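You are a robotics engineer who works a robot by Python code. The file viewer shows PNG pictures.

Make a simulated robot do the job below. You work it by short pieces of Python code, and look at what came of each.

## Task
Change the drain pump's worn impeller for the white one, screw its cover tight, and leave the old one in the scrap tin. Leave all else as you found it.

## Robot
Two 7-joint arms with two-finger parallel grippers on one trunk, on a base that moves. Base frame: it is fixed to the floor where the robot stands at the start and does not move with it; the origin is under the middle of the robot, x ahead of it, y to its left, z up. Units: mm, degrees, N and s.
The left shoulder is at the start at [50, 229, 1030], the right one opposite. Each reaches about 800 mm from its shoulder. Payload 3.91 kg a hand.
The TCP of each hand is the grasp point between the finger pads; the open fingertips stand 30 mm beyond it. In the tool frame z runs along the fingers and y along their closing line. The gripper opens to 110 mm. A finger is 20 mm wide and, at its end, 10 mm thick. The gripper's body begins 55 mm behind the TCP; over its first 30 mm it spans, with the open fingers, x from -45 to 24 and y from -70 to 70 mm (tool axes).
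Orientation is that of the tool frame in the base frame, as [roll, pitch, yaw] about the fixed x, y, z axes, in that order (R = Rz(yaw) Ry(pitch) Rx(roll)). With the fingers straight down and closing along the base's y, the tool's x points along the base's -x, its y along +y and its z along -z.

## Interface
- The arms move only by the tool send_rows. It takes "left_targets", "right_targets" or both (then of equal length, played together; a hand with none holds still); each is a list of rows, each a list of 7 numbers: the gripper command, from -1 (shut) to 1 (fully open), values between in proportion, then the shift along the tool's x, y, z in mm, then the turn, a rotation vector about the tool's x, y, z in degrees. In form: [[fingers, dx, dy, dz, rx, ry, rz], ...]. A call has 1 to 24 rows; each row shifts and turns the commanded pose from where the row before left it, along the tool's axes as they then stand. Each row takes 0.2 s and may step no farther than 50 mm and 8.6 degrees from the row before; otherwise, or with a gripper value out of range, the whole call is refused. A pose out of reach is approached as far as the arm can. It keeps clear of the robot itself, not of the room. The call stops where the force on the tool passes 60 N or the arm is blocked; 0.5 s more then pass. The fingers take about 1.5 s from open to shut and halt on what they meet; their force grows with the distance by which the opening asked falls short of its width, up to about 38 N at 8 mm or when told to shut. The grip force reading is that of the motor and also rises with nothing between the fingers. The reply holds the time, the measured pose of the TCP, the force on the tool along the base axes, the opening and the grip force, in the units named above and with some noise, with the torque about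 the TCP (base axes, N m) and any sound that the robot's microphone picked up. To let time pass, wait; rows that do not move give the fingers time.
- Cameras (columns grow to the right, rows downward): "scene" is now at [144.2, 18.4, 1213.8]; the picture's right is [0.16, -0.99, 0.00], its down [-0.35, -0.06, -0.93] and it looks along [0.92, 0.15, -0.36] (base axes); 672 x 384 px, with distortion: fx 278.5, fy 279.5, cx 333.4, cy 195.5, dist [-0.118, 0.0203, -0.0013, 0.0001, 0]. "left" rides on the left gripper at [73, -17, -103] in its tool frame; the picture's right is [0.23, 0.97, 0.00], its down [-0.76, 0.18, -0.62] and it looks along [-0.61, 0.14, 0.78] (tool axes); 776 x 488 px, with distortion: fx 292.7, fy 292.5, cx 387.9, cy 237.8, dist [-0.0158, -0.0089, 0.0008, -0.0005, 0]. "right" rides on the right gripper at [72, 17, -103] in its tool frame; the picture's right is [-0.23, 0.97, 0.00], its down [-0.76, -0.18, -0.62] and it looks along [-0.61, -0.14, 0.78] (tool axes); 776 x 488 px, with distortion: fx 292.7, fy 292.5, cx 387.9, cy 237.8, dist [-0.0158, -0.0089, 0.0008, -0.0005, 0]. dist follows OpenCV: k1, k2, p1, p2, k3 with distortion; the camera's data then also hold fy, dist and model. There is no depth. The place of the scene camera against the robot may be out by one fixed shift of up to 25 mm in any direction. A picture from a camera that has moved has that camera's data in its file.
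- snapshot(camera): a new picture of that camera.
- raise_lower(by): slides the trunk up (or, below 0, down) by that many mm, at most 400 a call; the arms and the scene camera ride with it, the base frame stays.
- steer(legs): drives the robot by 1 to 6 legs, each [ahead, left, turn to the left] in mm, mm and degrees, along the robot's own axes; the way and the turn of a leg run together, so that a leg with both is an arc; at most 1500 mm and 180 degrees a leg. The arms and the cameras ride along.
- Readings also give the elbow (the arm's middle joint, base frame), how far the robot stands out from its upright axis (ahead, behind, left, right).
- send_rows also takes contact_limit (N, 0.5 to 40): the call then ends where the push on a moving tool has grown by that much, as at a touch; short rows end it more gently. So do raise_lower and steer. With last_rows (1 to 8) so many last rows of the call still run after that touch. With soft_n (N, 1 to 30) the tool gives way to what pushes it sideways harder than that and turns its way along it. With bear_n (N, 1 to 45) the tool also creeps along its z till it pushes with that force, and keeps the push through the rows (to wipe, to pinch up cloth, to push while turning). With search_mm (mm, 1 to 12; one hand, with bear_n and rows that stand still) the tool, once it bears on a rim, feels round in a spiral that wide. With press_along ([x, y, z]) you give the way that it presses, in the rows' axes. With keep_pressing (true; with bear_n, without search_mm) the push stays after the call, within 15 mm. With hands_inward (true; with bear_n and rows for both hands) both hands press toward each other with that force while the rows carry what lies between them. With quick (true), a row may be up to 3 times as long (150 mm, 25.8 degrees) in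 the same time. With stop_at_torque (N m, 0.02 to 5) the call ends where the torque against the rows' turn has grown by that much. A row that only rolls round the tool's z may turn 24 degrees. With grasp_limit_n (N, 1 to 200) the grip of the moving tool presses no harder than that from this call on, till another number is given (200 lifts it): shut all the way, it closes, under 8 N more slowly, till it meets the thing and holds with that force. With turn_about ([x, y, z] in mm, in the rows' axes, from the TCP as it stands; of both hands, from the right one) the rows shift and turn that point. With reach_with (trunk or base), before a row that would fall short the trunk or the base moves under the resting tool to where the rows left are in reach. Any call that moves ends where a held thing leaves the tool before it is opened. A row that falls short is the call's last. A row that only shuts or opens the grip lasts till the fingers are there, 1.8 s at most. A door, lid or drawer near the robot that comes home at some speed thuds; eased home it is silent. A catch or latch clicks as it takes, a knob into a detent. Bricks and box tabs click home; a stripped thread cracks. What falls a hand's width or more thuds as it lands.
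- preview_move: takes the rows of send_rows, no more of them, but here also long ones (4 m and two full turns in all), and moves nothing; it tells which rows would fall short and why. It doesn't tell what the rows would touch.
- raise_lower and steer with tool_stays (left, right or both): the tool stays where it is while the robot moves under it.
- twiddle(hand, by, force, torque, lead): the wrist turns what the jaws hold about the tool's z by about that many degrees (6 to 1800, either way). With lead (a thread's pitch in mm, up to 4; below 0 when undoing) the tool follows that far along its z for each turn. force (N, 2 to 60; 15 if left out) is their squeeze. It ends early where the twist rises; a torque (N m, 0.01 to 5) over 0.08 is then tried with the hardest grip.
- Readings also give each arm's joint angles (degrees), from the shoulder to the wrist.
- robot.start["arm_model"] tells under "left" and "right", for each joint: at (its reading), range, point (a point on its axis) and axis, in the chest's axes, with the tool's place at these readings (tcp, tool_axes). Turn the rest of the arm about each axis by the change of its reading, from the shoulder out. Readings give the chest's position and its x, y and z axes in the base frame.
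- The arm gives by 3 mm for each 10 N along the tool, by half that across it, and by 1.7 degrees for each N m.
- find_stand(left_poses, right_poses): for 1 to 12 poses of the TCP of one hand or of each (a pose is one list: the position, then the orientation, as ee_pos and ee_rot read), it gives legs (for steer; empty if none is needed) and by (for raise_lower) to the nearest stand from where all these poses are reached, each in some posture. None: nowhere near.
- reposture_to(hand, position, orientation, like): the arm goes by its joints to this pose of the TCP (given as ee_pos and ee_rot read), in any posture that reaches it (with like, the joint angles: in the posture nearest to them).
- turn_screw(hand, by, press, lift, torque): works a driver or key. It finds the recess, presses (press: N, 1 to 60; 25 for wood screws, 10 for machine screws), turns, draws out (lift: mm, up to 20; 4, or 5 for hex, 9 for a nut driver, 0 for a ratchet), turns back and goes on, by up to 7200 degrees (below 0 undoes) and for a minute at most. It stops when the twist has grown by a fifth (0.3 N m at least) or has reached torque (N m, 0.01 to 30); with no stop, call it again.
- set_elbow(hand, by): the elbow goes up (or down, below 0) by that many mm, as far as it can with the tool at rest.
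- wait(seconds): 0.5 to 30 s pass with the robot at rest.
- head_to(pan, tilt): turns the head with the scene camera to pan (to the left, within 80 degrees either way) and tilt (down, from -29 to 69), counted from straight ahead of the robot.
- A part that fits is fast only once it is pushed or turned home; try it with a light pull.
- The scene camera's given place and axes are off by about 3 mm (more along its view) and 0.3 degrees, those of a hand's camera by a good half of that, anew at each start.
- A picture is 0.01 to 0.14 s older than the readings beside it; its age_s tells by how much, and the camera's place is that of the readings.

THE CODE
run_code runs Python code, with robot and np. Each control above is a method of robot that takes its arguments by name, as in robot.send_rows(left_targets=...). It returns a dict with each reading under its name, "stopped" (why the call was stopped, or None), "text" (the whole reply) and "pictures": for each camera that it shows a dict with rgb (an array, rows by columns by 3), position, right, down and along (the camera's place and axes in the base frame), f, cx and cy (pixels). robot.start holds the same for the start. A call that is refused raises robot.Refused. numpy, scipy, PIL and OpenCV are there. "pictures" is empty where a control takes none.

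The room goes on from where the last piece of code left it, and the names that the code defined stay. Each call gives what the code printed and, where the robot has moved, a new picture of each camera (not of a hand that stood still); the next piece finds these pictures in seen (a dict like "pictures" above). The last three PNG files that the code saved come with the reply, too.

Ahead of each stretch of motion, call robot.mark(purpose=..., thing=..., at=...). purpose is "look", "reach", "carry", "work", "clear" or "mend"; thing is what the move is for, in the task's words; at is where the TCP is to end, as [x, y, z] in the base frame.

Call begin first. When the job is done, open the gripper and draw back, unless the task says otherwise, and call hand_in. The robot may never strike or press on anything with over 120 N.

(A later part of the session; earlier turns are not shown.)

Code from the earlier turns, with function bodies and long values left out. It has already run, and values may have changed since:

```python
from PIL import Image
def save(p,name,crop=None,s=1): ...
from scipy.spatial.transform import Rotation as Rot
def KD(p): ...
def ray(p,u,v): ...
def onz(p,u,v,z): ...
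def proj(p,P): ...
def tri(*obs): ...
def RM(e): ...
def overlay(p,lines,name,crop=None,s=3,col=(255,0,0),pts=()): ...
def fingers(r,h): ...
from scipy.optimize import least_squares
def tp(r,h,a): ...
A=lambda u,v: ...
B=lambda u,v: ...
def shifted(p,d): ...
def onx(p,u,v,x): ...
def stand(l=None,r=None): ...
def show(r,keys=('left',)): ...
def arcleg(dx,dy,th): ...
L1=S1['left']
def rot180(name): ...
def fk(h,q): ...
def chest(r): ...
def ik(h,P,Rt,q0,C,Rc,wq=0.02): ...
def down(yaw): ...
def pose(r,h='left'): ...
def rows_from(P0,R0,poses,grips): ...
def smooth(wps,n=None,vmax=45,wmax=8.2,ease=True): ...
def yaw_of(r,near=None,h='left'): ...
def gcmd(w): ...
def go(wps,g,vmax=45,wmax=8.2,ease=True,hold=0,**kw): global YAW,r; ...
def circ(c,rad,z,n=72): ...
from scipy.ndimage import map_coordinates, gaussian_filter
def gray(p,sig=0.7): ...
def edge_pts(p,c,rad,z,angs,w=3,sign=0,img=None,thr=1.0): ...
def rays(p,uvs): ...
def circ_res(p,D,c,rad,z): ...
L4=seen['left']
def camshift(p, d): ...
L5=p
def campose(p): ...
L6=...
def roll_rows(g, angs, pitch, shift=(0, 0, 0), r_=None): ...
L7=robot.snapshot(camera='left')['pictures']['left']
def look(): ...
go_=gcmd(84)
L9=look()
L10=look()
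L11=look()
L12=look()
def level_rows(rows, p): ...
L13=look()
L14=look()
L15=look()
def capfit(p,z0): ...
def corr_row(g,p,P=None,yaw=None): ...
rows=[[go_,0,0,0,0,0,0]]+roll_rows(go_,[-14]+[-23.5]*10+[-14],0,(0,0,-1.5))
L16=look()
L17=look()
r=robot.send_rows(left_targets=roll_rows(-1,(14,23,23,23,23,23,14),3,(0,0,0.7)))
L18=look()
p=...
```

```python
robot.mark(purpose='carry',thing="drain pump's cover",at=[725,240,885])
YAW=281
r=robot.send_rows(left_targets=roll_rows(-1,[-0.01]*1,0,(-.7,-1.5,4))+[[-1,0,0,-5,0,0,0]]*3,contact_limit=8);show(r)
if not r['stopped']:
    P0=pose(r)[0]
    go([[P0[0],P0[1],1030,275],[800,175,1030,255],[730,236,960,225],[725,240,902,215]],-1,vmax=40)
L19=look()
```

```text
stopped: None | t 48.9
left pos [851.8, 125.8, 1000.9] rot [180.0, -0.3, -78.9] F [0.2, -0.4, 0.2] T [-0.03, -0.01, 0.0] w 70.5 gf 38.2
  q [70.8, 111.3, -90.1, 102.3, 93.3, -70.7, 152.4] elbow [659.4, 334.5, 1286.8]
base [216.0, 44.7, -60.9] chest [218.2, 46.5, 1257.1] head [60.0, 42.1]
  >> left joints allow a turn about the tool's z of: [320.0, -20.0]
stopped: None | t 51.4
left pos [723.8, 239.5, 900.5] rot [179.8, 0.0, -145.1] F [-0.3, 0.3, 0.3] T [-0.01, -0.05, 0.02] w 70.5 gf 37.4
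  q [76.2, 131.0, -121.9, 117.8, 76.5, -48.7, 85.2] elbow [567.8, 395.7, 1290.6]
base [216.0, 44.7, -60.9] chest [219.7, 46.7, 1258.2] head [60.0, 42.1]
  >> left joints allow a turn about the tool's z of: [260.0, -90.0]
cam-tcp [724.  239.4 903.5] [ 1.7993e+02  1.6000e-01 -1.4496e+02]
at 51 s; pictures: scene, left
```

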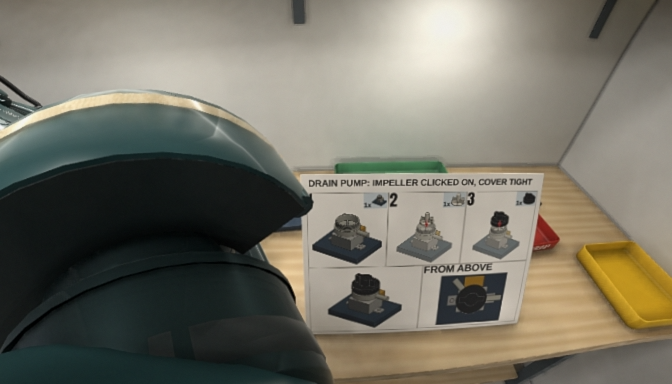

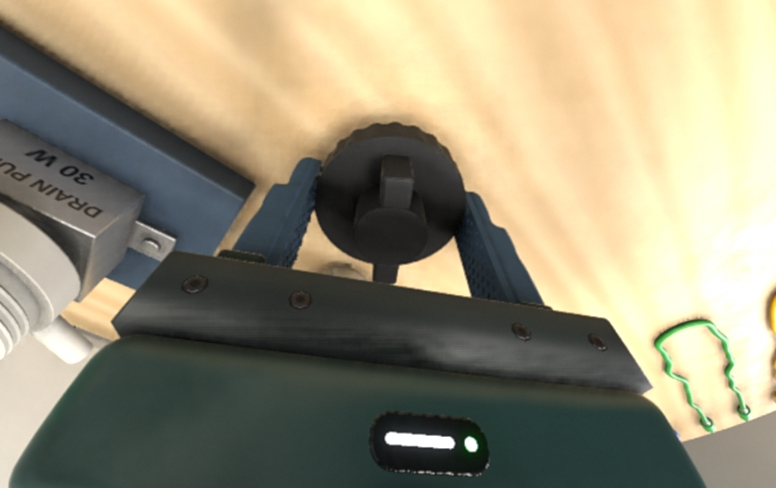

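```python
r=robot.send_rows(left_targets=[[-1,0,0,4,0,0,0]]*3+[[-1,0,0,2,0,0,0]]*8,contact_limit=3);show(r);L20=look();r20=r
```

```text
stopped: stopped in row 9 (left hand): the force on the tool changed by as much as was asked; the commanded pose now lies on the row's line, as far along as the tool got | t 53.8
left pos [725.5, 239.5, 882.0] rot [179.9, 0.0, -144.9] F [0.8, -0.4, 0.3] T [-0.04, 0.01, 0.0] w 70.5 gf 37.6
  q [78.0, 128.8, -125.9, 115.4, 75.0, -46.3, 86.2] elbow [574.4, 394.7, 1281.6]
base [216.0, 44.7, -60.9] chest [218.5, 45.7, 1256.2] head [60.0, 42.1]
  >> left joints allow a turn about the tool's z of: [270.0, -90.0]
  >> stopped in row 9 (left hand): the force on the tool changed by as much as was asked; the commanded pose now lies on the row's line, as far along as the tool got
cam-tcp [726.9 240.8 883.5] [ 179.83    0.2  -144.98]
at 54 s; pictures: scene, left
```

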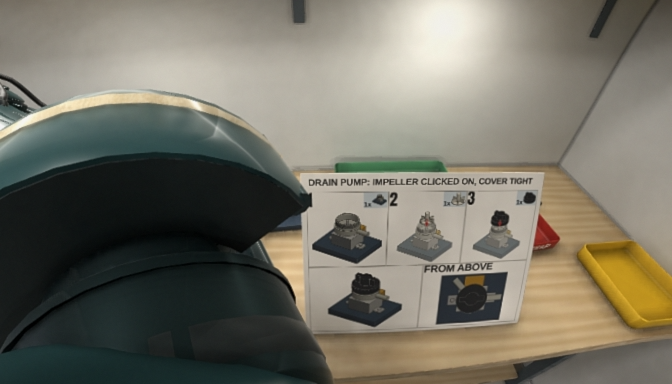

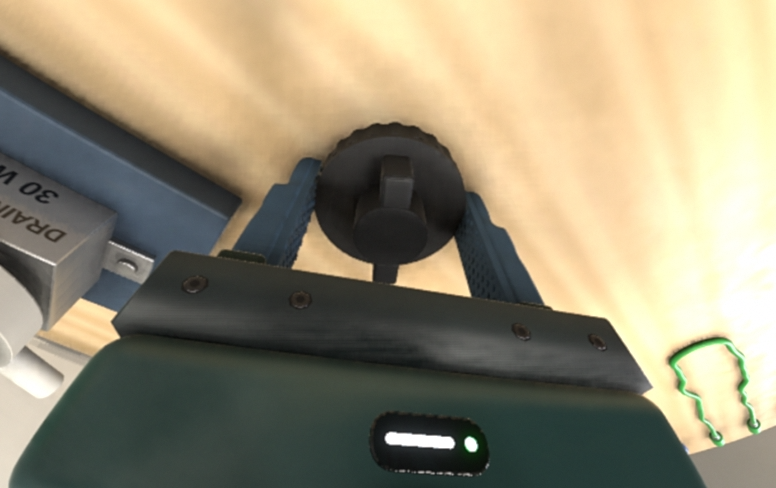

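```python
robot.mark(purpose='clear',thing="drain pump's cover",at=[726,240,950])
COVER=campose(L20)[0]
r=robot.send_rows(left_targets=[[gcmd(90),0,0,0,0,0,0]]+[[gcmd(90),0,0,-d,0,0,0] for d in (10,25,30)]);show(r);L21=look()
robot.mark(purpose='reach',thing="worn impeller",at=[853,126,1020])
go([[755,215,1015,200],[825,145,1030,180]],gcmd(80));L22=look()
```

```text
stopped: None | t 55.4
left pos [722.6, 239.4, 948.4] rot [179.9, 0.0, -144.9] F [-1.3, 0.5, -0.8] T [-0.03, 0.02, -0.01] w 89.6 gf 0.1
  q [72.5, 136.6, -111.4, 122.3, 82.5, -55.1, 81.7] elbow [539.7, 404.5, 1314.0]
base [216.0, 44.7, -60.9] chest [220.2, 46.4, 1255.0] head [60.0, 42.1]
  >> left joints allow a turn about the tool's z of: [250.0, -90.0]
cam-tcp [725.8 240.8 949.6] [-180.      0.25 -144.95]
stopped: None | t 57.0
left pos [828.0, 143.2, 1025.7] rot [179.9, -0.1, 179.9] F [0.3, 0.7, 0.3] T [0.0, 0.0, 0.0] w 79.5 gf 0.0
  q [70.2, 117.9, -86.8, 108.9, 94.2, -73.6, 51.5] elbow [632.6, 356.8, 1297.5]
base [216.0, 44.7, -60.9] chest [220.9, 45.9, 1255.9] head [60.0, 42.1]
  >> left joints allow a turn about the tool's z of: [220.0, -120.0]
cam-tcp [ 827.8  143.9 1026.2] [ 1.7987e+02  4.0000e-02 -1.7998e+02]
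at 57 s; pictures: scene, left
```

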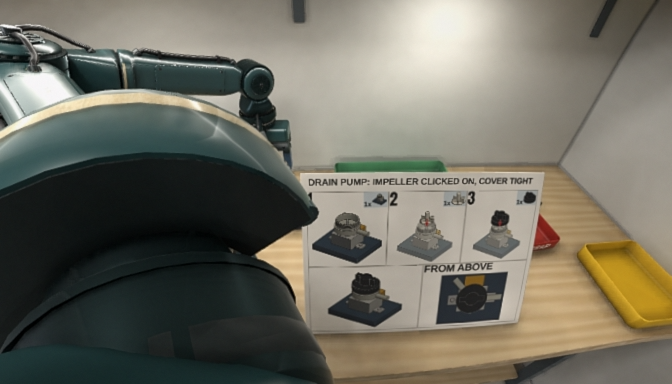

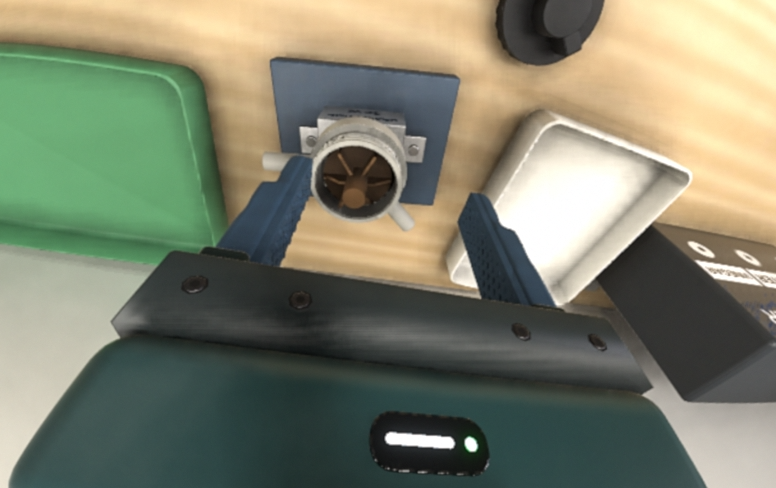

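```python
save(L22,'a.png',(295,105,425,235),9)
save(L21,'b.png',(0,130,260,380),5)
def vert_z(p,u,v,c):
    o,d=ray(p,u,v);t=((np.array(c)-o[:2])@d[:2])/(d[:2]@d[:2]);return (o+t*d).round(1)
print(vert_z(L22,353.5,199,(853,125.6)))
```

```text
[853.  127.5 969.4]
at 57 s; pictures: a.png, b.png
```

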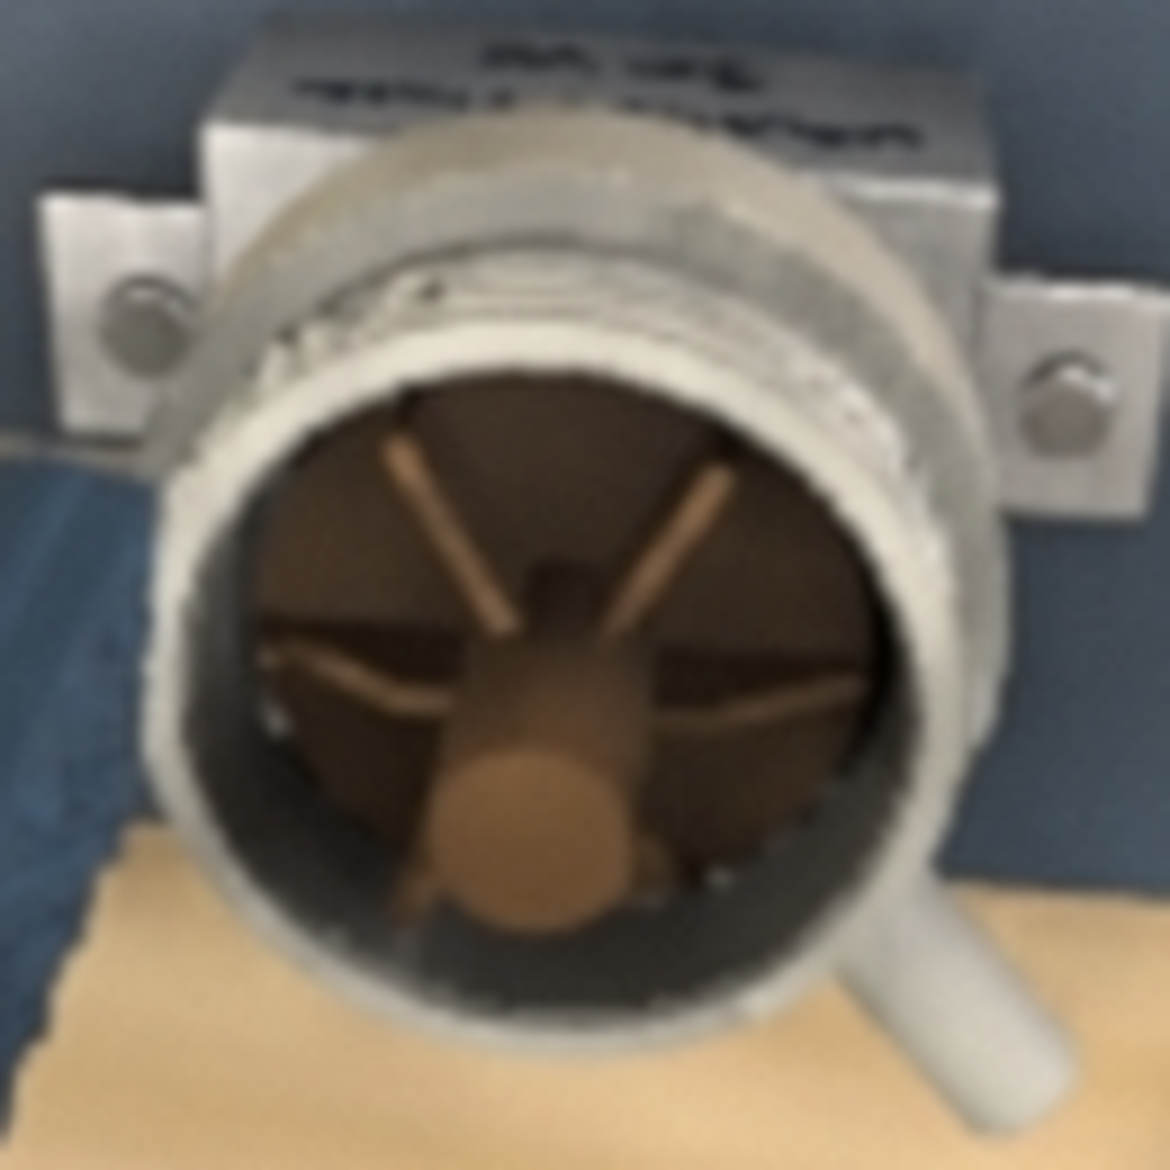

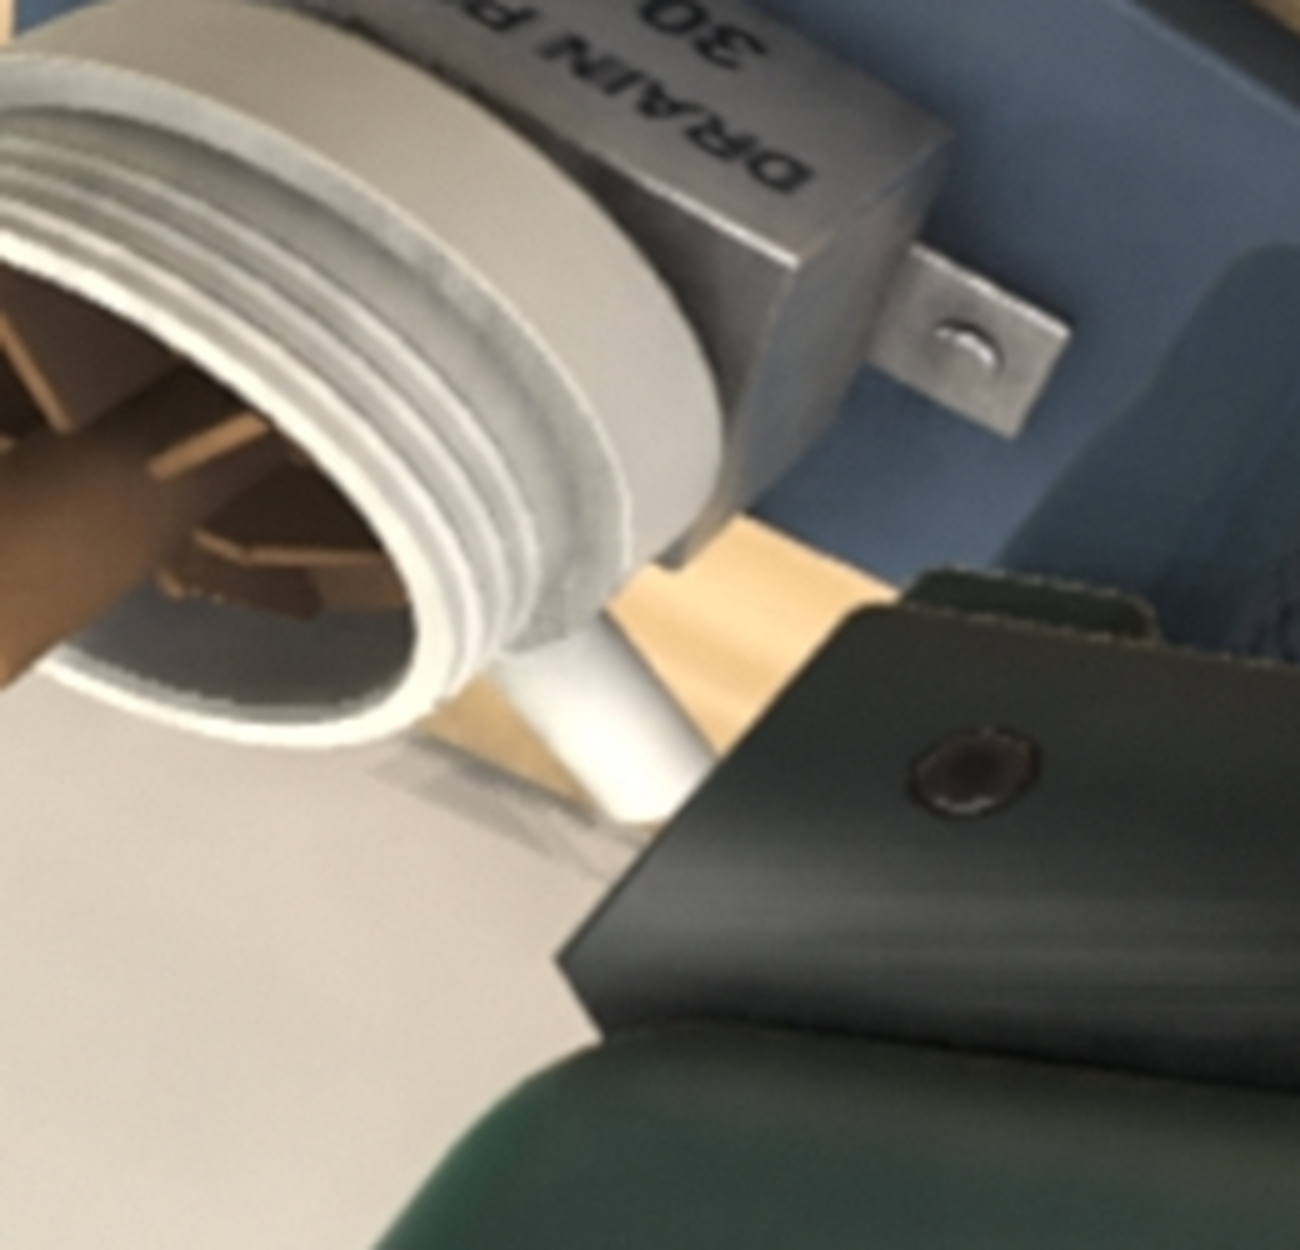

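```python
c=np.array([853.,126.5])
e=edge_pts(L22,c,26,954,range(0,360,8),w=5,sign=1,thr=5)
e1=edge_pts(L21,c,26,954,range(40,200,8),w=8,sign=1,thr=5) if False else None
De=rays(L22,e)
for z in (950,953,956):
    s=least_squares(lambda x:circ_res(L22,De,x[:2],x[2],z),[*c,26],loss='soft_l1',f_scale=.3);print(z,s.x.round(2),np.std(s.fun).round(2))
red=lambda p:gaussian_filter(np.asarray(p['rgb'],float)[...,0],.6)
h=edge_pts(L22,(853,127.5),7,969.4,range(0,360,15),w=3,sign=-1,img=red(L22),thr=1.5);Dh=rays(L22,h)
for z in (967,970,973):
    s=least_squares(lambda x:circ_res(L22,Dh,x[:2],x[2],z),[*c,7],loss='soft_l1',f_scale=.3);print(z,s.x.round(2),np.std(s.fun).round(2))
Z=lambda u,v:((u+.5)/9-.5+295,(v+.5)/9-.5+105)
Y=lambda u,v:((u+.5)/5-.5,(v+.5)/5-.5+130)
print('vane root',tri((L22,*Z(612,632)),(L21,*Y(153,472))),tri((L22,*Z(510,632)),(L21,*Y(65,428))))
print('bolt',tri((L22,*Z(1068,412)),(L21,*Y(965,357))))
im=np.asarray(L22['rgb'],float)[140:225,312:405];im=np.clip((im/110)**.7*255,0,255).astype(np.uint8)
Image.fromarray(im).resize((93*12,85*12),Image.BICUBIC).save('a.png')
overlay(L21,[circ(c,26.5,954),circ(c,7,970),circ(c,7,945),circ(c,29.5,954)],'b.png',(0,130,260,380),4)
```

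```text
950 [853.7  127.25  27.98] 0.17
953 [852.04 127.24  27.51] 0.17
956 [850.38 127.23  27.04] 0.17
967 [853.82 127.33   7.39] 0.17
970 [851.99 127.32   7.25] 0.16
973 [850.15 127.3    7.11] 0.16
vane root (array([845.3, 131. , 949.9]), [0.6, 0.6]) (array([847.2, 123.5, 949.4]), [0.4, 0.4])
bolt (array([847.9, 172.4, 878.2]), [0.7, 0.7])
at 57 s; pictures: a.png, b.png
```

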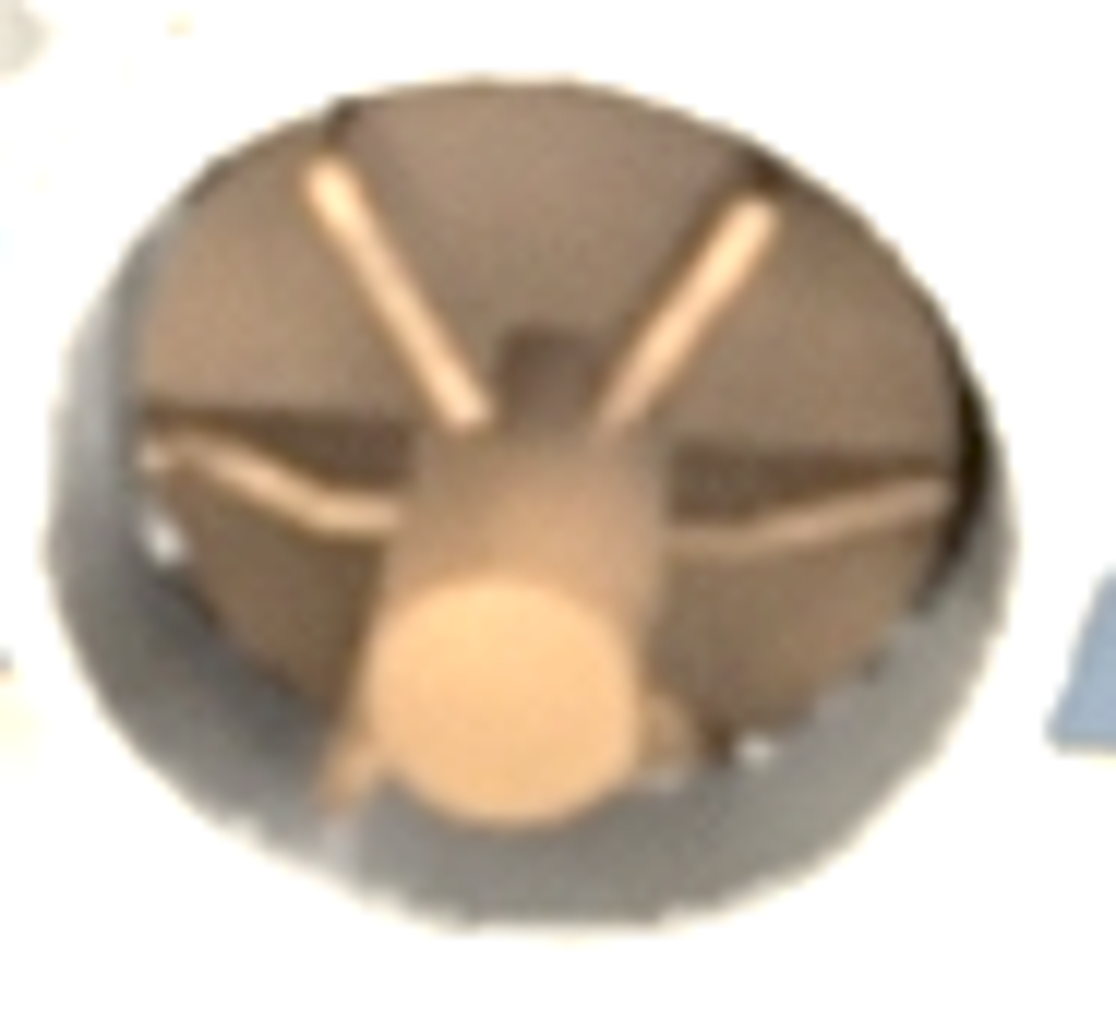

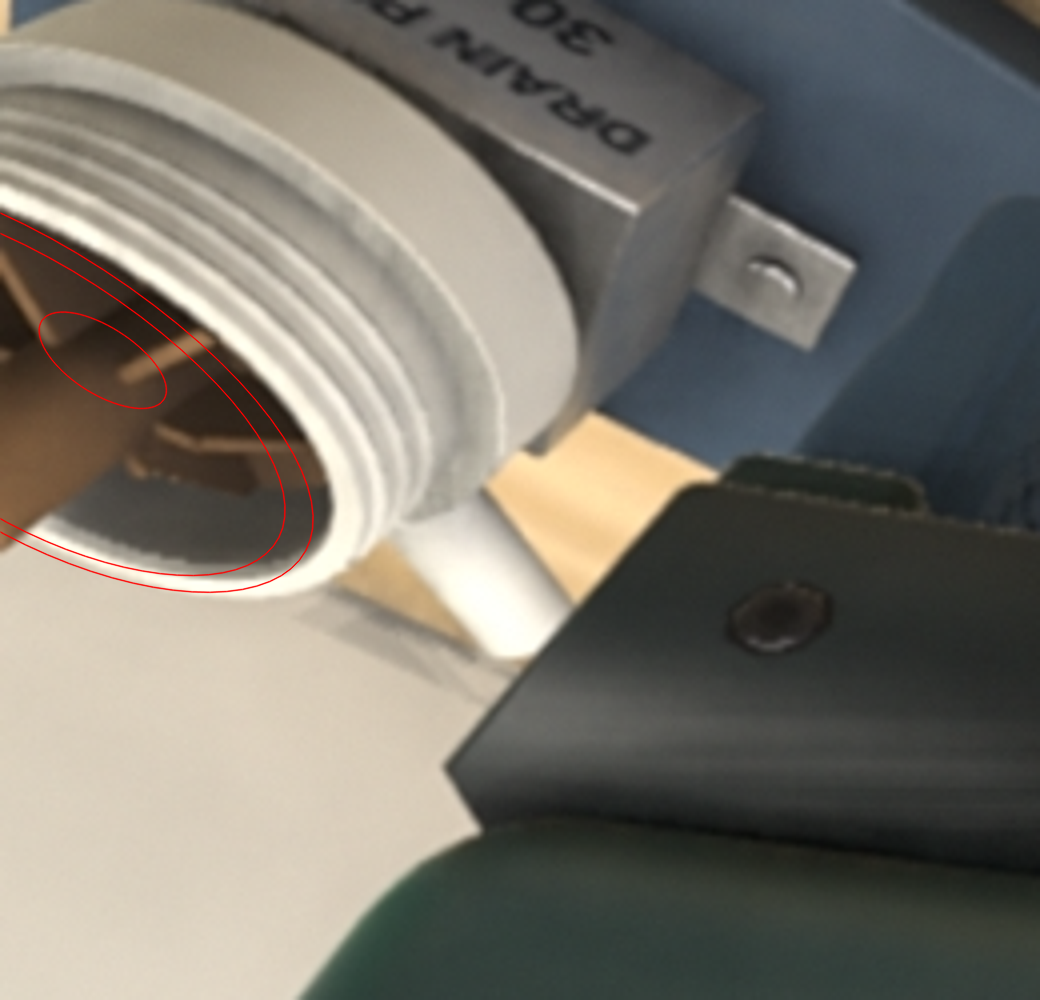

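```python
robot.mark(purpose='reach',thing="worn impeller",at=[853,126,983])
go([[851,127.5,1016,180],[853,126.2,1003,180]],(gcmd(70),gcmd(34)),vmax=10);L23=look()
def rimfit(p,c=(852.7,126.5),z=952.5,rad=27.6,angs=None,w=5):
    e=edge_pts(p,c,rad,z,angs if angs is not None else range(0,360,6),w=w,sign=1,thr=8);De=rays(p,e)
    s=least_squares(lambda x:circ_res(p,De,x[:2],x[2],z),[*c,rad],loss='cauchy',f_scale=.2);return s.x.round(2),len(e),np.median(abs(s.fun)).round(2)
print(rimfit(L23))
h=edge_pts(L23,(852.7,127.3),7.25,969.4,range(0,360,15),w=5,sign=-1,img=red(L23),thr=1.5);Dh=rays(L23,h)
s=least_squares(lambda x:circ_res(L23,Dh,x[:2],x[2],969.4),[*c,7],loss='cauchy',f_scale=.2);print(s.x.round(2),len(h))
overlay(L23,[circ(s.x[:2],s.x[2],969.4),circ(rimfit(L23)[0][:2],27.6,952.5)]+fingers(r,'left'),'a.png',(310,90,470,240),7)
```

```text
stopped: None | t 58.4
left pos [852.3, 127.7, 1005.1] rot [-180.0, 0.1, 180.0] F [0.5, 0.1, 0.1] T [0.02, 0.01, 0.02] w 33.8 gf 0.1
  q [68.9, 111.7, -88.2, 102.7, 93.6, -71.0, 51.5] elbow [658.8, 336.1, 1289.7]
base [216.0, 44.7, -60.9] chest [220.9, 45.9, 1255.9] head [60.0, 42.1]
  >> left joints allow a turn about the tool's z of: [220.0, -120.0]
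cam-tcp [ 851.5  128.5 1006.1] [ 179.84    0.24 -179.91]
(array([852.35, 128.49,  27.75]), 51, np.float64(0.08))
[852.52 128.64   7.3 ] 24
at 58 s; pictures: scene, left, a.png
```

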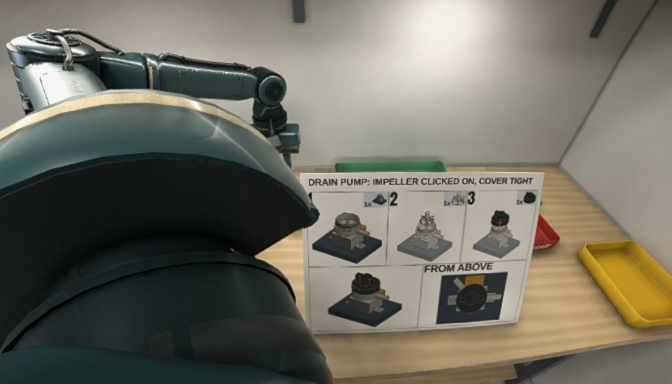

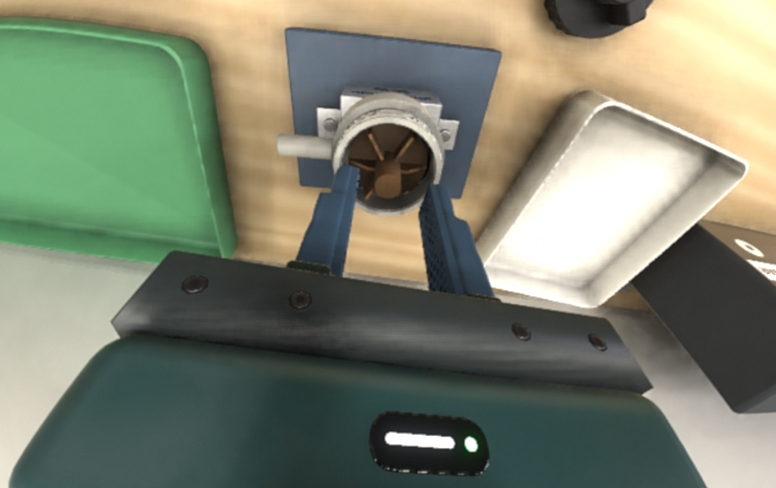

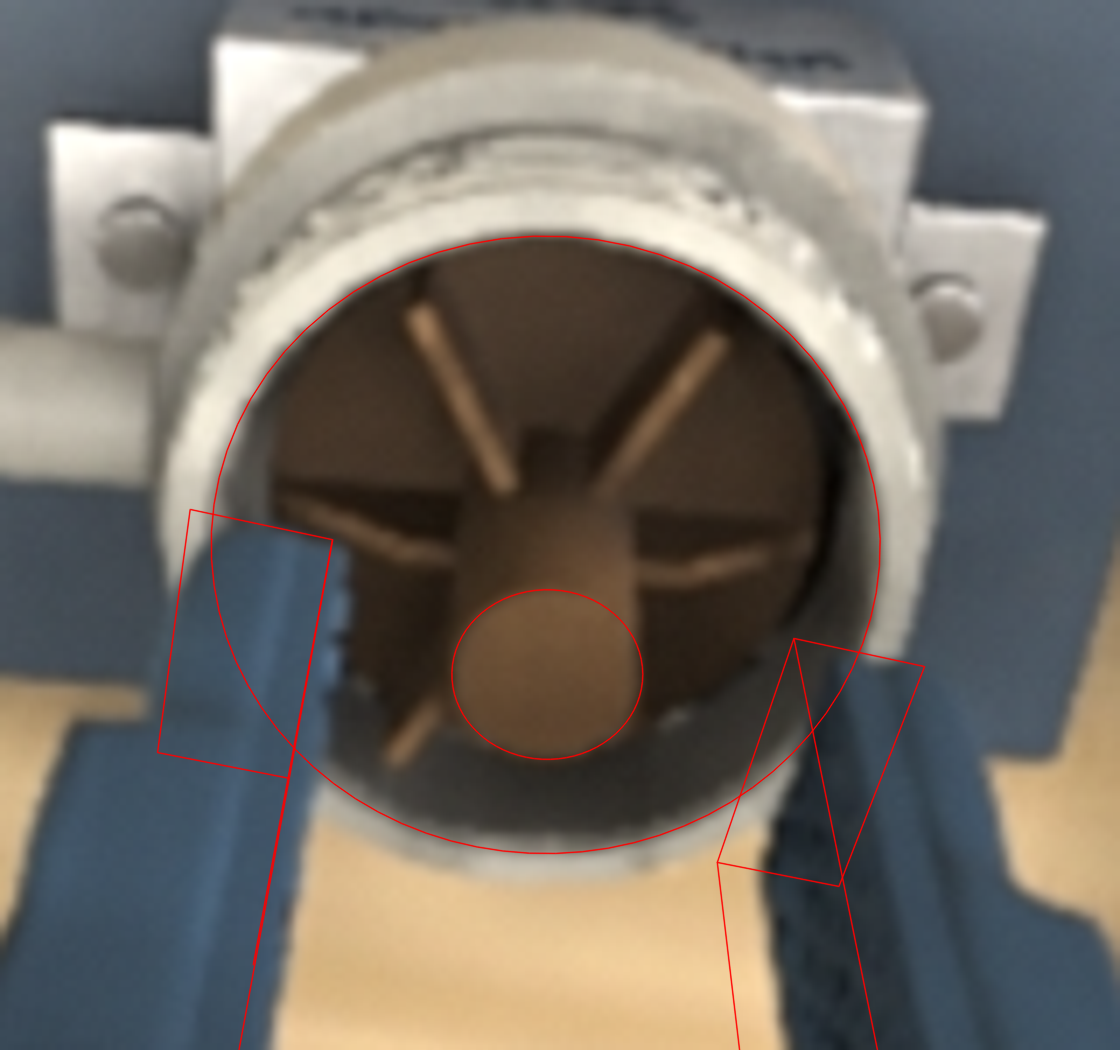

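```python
r=robot.send_rows(left_targets=[[gcmd(30),0,-1.3,8,0,0,0],[gcmd(30),0,0,10,0,0,0],[gcmd(30),0,0,5,0,0,0],[gcmd(30),0,0,0,0,0,0],[-1,0,0,0,0,0,0],[-1,0,0,0,0,0,0],[-1,0,0,0,0,0,0]]);show(r);L24=look();r24=r
save(L24,'a.png',(310,90,470,240),7)
print(rimfit(L24))
```

```text
stopped: None | t 60.4
left pos [852.2, 124.9, 982.1] rot [-180.0, 0.0, 180.0] F [-0.2, -0.2, -0.4] T [-0.04, -0.02, -0.02] w 13.2 gf 37.8
  q [67.8, 110.0, -91.1, 101.5, 93.1, -67.0, 51.7] elbow [663.2, 328.9, 1286.3]
base [216.0, 44.7, -60.9] chest [220.9, 45.9, 1255.9] head [60.0, 42.1]
  >> left joints allow a turn about the tool's z of: [220.0, -120.0]
cam-tcp [853.5 125.8 982.9] [1.7977e+02 1.6000e-01 1.8000e+02]
(array([853.  , 126.69,  27.64]), 44, np.float64(0.06))
at 60 s; pictures: scene, left, a.png
```

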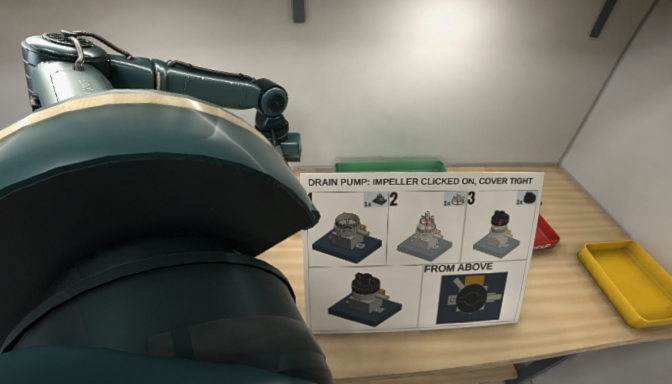

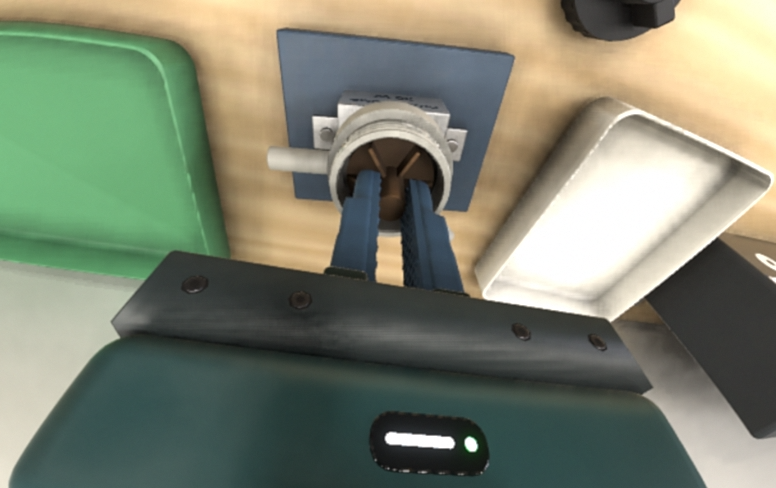

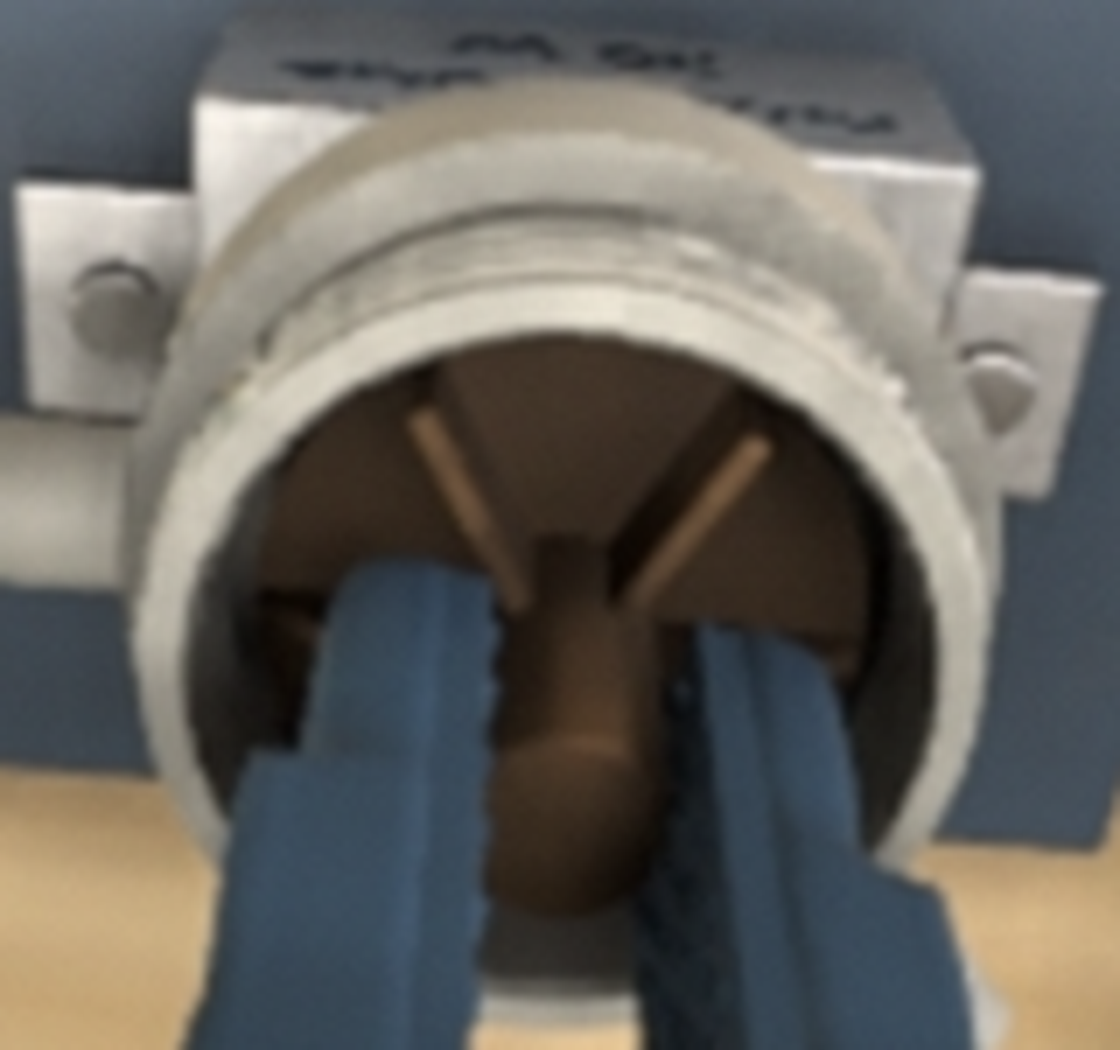

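```python
robot.mark(purpose='work',thing="worn impeller",at=[853,126,1010])
r=robot.send_rows(left_targets=[[-1,0,0,-2.5,0,0,0]]*6+[[-1,0,0,-4,0,0,0]]*3,contact_limit=35);show(r);L25=look()
save(L25,'a.png',(310,70,470,240),6)
```

```text
stopped: None | t 62.7
left pos [854.0, 127.1, 1009.7] rot [179.9, 0.1, 180.0] F [0.4, 0.6, -0.3] T [0.01, 0.02, 0.02] w 13.2 gf 37.4
  q [68.2, 111.8, -87.0, 102.6, 94.0, -71.5, 51.3] elbow [655.9, 334.8, 1295.0]
base [216.0, 44.7, -60.9] chest [221.0, 45.9, 1255.9] head [60.0, 42.1]
  >> left joints allow a turn about the tool's z of: [220.0, -120.0]
  >> heard: pop
cam-tcp [ 853.   126.6 1010.7] [ 179.77    0.27 -179.93]
at 63 s; pictures: scene, left, a.png
```

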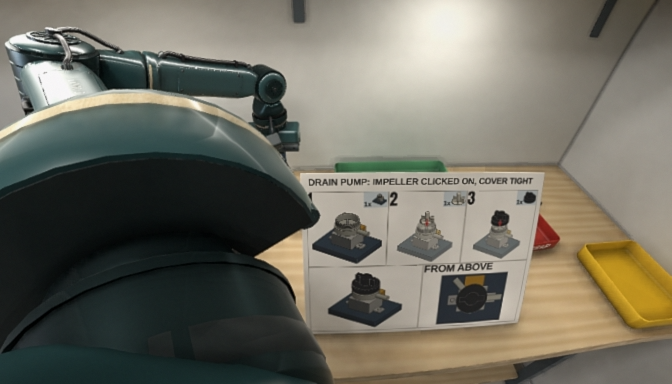

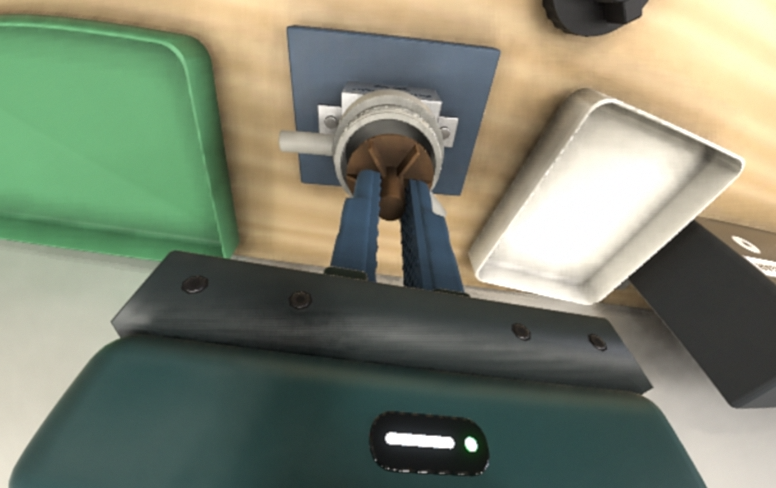

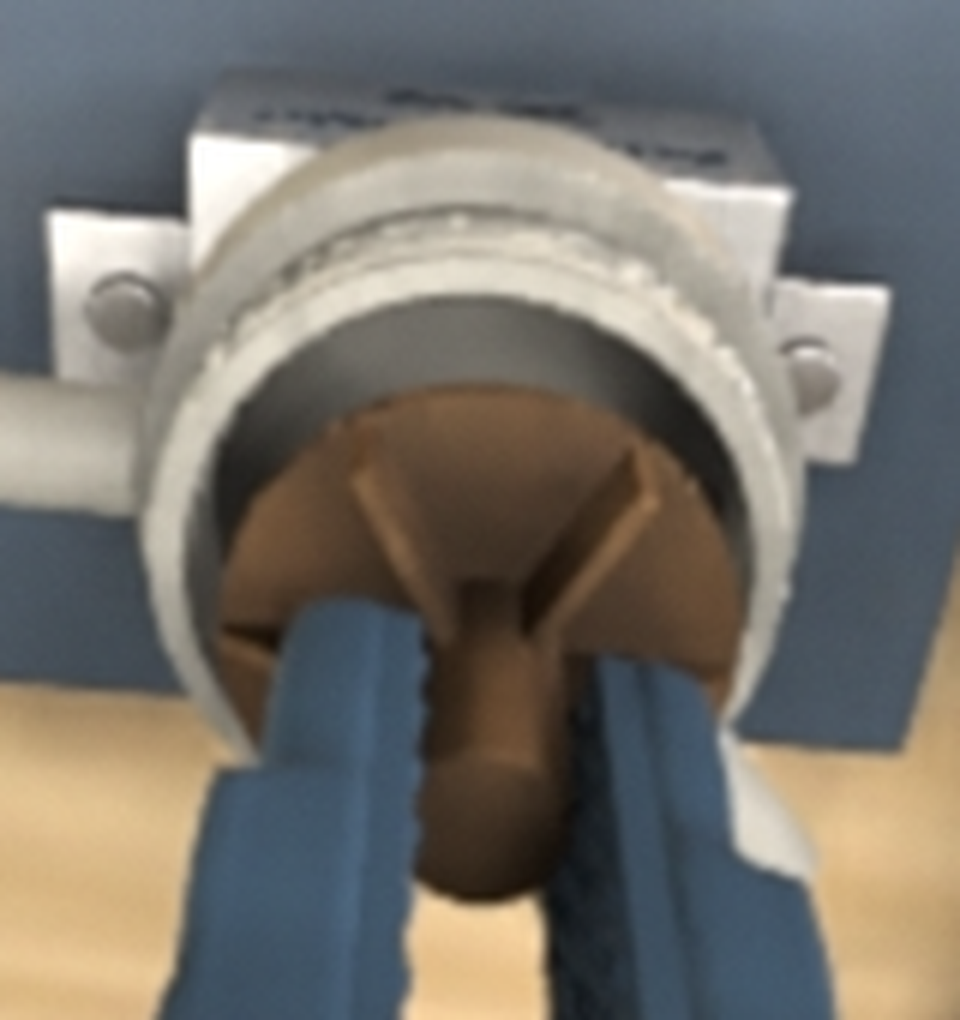

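```python
robot.mark(purpose='carry',thing="worn impeller",at=[785,-480,915])
go([[855,122,1028,180],[872,70,1036,180]],-1,vmax=22);L26=look()
uv=proj(L26,[853,127,945])[0];print(uv)
save(L26,'a.png',(int(uv[0])-60,int(uv[1])-60,int(uv[0])+60,int(uv[1])+60),10)
```

```text
stopped: None | t 64.1
left pos [871.1, 69.6, 1036.9] rot [179.9, 0.0, -179.9] F [-0.5, -0.3, 0.1] T [0.04, -0.03, -0.02] w 13.2 gf 37.7
  q [69.0, 103.2, -78.8, 98.2, 93.1, -80.2, 56.3] elbow [689.4, 302.6, 1275.7]
base [216.0, 44.7, -60.9] chest [220.1, 45.7, 1253.5] head [60.0, 42.1]
  >> left joints allow a turn about the tool's z of: [220.0, -110.0]
cam-tcp [ 871.4   70.6 1037.8] [ 1.7970e+02  1.3000e-01 -1.7997e+02]
[474.93411629 137.83364357]
at 64 s; pictures: scene, left, a.png
```

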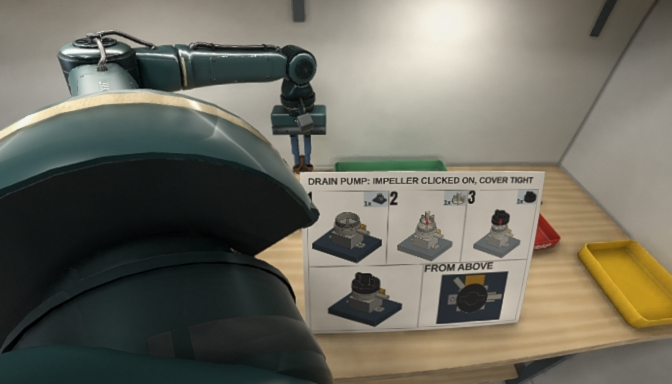

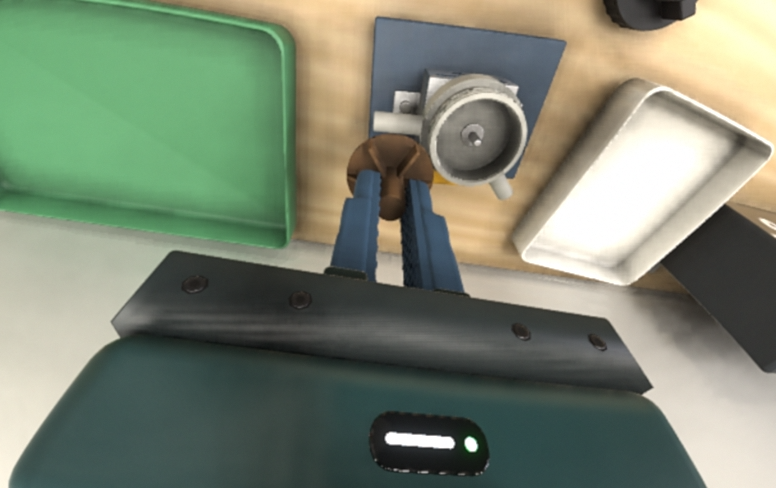

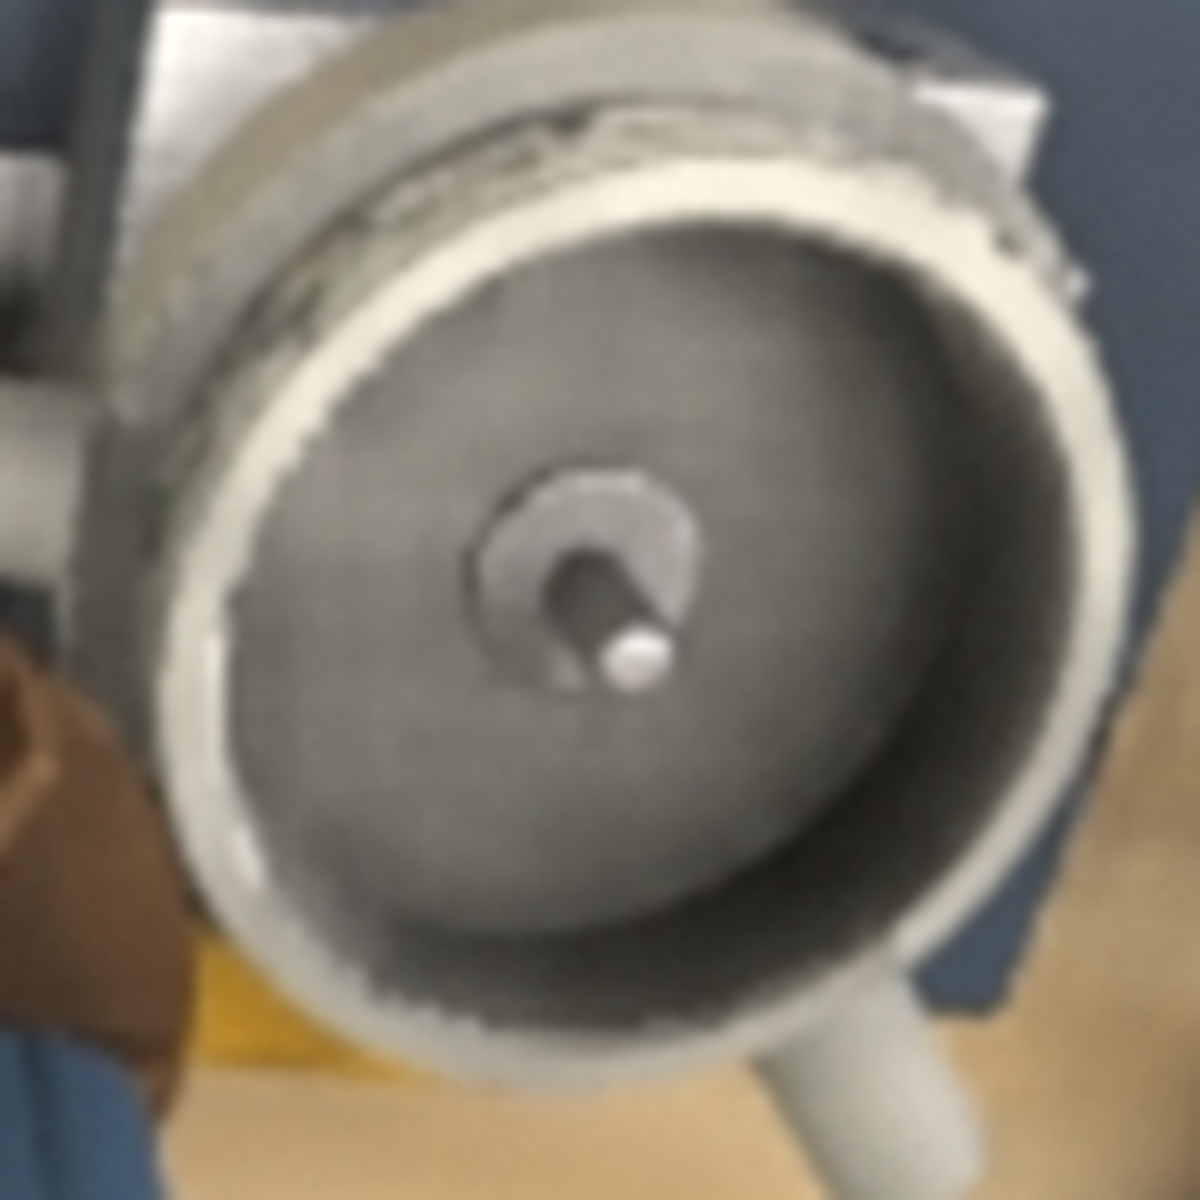

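```python
print(rimfit(L26));cc=rimfit(L26)[0][:2]
u0,v0=int(uv[0])-60,int(uv[1])-60
print('tip',vert_z(L26,u0+63.3,v0+65.5,cc),'collar',vert_z(L26,u0+58.5,v0+57.5,cc))
print('white hub top',tri((L6,110-75.8-.5,420-25.5-.5),(L1,381,284)), 'disc',tri((L6,110-61.5-.5,420-45.5-.5),(L1,381,279.5)))
def seg_dist(a,b,c,d):
    t=np.linspace(0,1,40)[:,None];A=a+(b-a)*t;B=c+(d-c)*np.linspace(0,1,80)[:,None]
    return np.linalg.norm(A[:,None]-B[None],axis=2).min()
CARD=(np.array([689,54,1114.]),np.array([705,-378,1110.]))
for by,hd in((-330,-85),(-370,-85)):
    Rc=Rot.from_euler('z',hd,degrees=True).as_matrix();C=np.array([227,by,1255.])
    q=np.array(r['left_joint angles']);p,Rm,pts=fk('left',q);P=C+Rc@p;print('after drive',P.round())
    for tgt in([790,-495,1000,170],[790,-495,903,170],[940,-542,960,170],[940,-542,905,170]):
        q,e,pts=ik('left',np.array(tgt[:3]),down(tgt[3]),q,C,Rc)
        print(tgt,q.round(),round(e,1),'elbow',pts[3].round(),'fore',seg_dist(pts[3],pts[5],*CARD).round(),'upper',seg_dist(pts[1],pts[3],*CARD).round())
print(stand([[940,-542,905,180,0,170],[790,-495,903,180,0,170]]))
```

```text
(array([853.71, 127.65,  27.68]), 60, np.float64(0.2))
tip [853.9 127.5 951. ] collar [853.7 127.7 936.3]
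white hub top (array([ 943.7, -542.3,  888.6]), [3.6, 3.6]) disc (array([ 948.7, -553.8,  854.9]), [1.5, 1.5])
after drive [ 832. -574. 1037.]
[790, -495, 1000, 170] [ 68. 117. -90. 115.  91. -68.  72.] 0.0 elbow [ 734. -222. 1302.] fore 137.0 upper 182.0
[790, -495, 903, 170] [  63.  107. -103.  108.   85.  -51.   76.] 0.0 elbow [ 754. -266. 1284.] fore 95.0 upper 167.0
[940, -542, 960, 170] [ 71.  96. -95.  69. 101. -68.  46.] 0.0 elbow [ 768. -320. 1257.] fore 159.0 upper 146.0
[940, -542, 905, 170] [  66.   91. -101.   64.  108.  -59.   43.] 0.0 elbow [ 770. -345. 1245.] fore 144.0 upper 137.0
after drive [ 832. -614. 1037.]
[790, -495, 1000, 170] [ 69. 124. -93. 118.  91. -66.  68.] 0.0 elbow [ 714. -230. 1311.] fore 137.0 upper 192.0
[790, -495, 903, 170] [  67.  114. -109.  111.   84.  -49.   73.] 0.0 elbow [ 741. -274. 1291.] fore 94.0 upper 174.0
[940, -542, 960, 170] [  75.  102. -100.   74.  101.  -67.   44.] 0.0 elbow [ 762. -328. 1263.] fore 160.0 upper 151.0
[940, -542, 905, 170] [  72.   97. -109.   69.  108.  -57.   42.] 0.0 elbow [ 767. -355. 1254.] fore 149.0 upper 144.0
([[450.0, -225.0, 0.0]], -100.0)
at 64 s; pictures: scene
```

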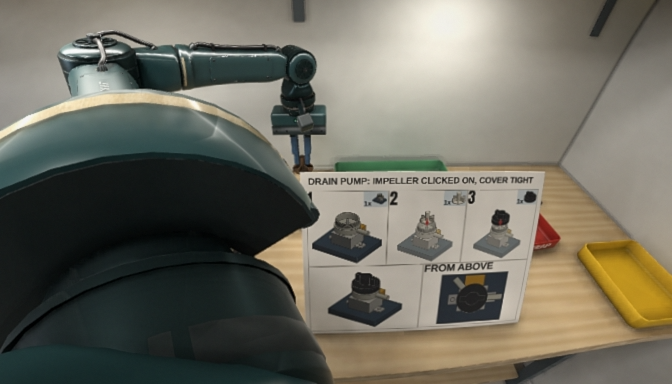

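```python
def drive_to(x,y,hd):
    global r,YAW
    x0,y0,h0=r['robot x, y, heading'];c_,s_=np.cos(np.radians(h0)),np.sin(np.radians(h0))
    leg=arcleg(c_*(x-x0)+s_*(y-y0),-s_*(x-x0)+c_*(y-y0),hd-h0);print(leg)
    r=robot.steer(legs=[leg]);YAW=yaw_of(r,YAW+hd-h0);show(r,('left','right'))
drive_to(220,-305,-82);L27=look()
```

```text
[334.69242195762206, -108.06824669051392, -21.1]
stopped: None | t 66.5
left pos [839.1, -511.9, 1034.8] rot [-179.8, 0.0, 159.2] F [0.2, -0.1, -0.7] T [-0.04, 0.02, -0.03] w 13.2 gf 37.6
  q [69.0, 103.4, -79.0, 98.1, 93.5, -79.8, 55.9] elbow [749.7, -229.7, 1276.0]
right pos [149.6, -645.9, 1337.6] rot [179.8, 0.0, 98.1] F [0.6, -0.5, 0.0] T [0.0, 0.0, -0.02] w 109.8 gf 0.0
  q [117.7, 32.8, -69.4, 104.0, -55.3, 115.8, -96.2] elbow [-115.3, -635.4, 1388.4]
base [219.0, -302.6, -81.6] chest [221.2, -300.9, 1254.7] head [60.0, 42.1]
cam-tcp [ 838.3 -510.9 1036.8] [-1.7980e+02  1.4000e-01  1.5917e+02]
at 66 s; pictures: scene, right, left
```

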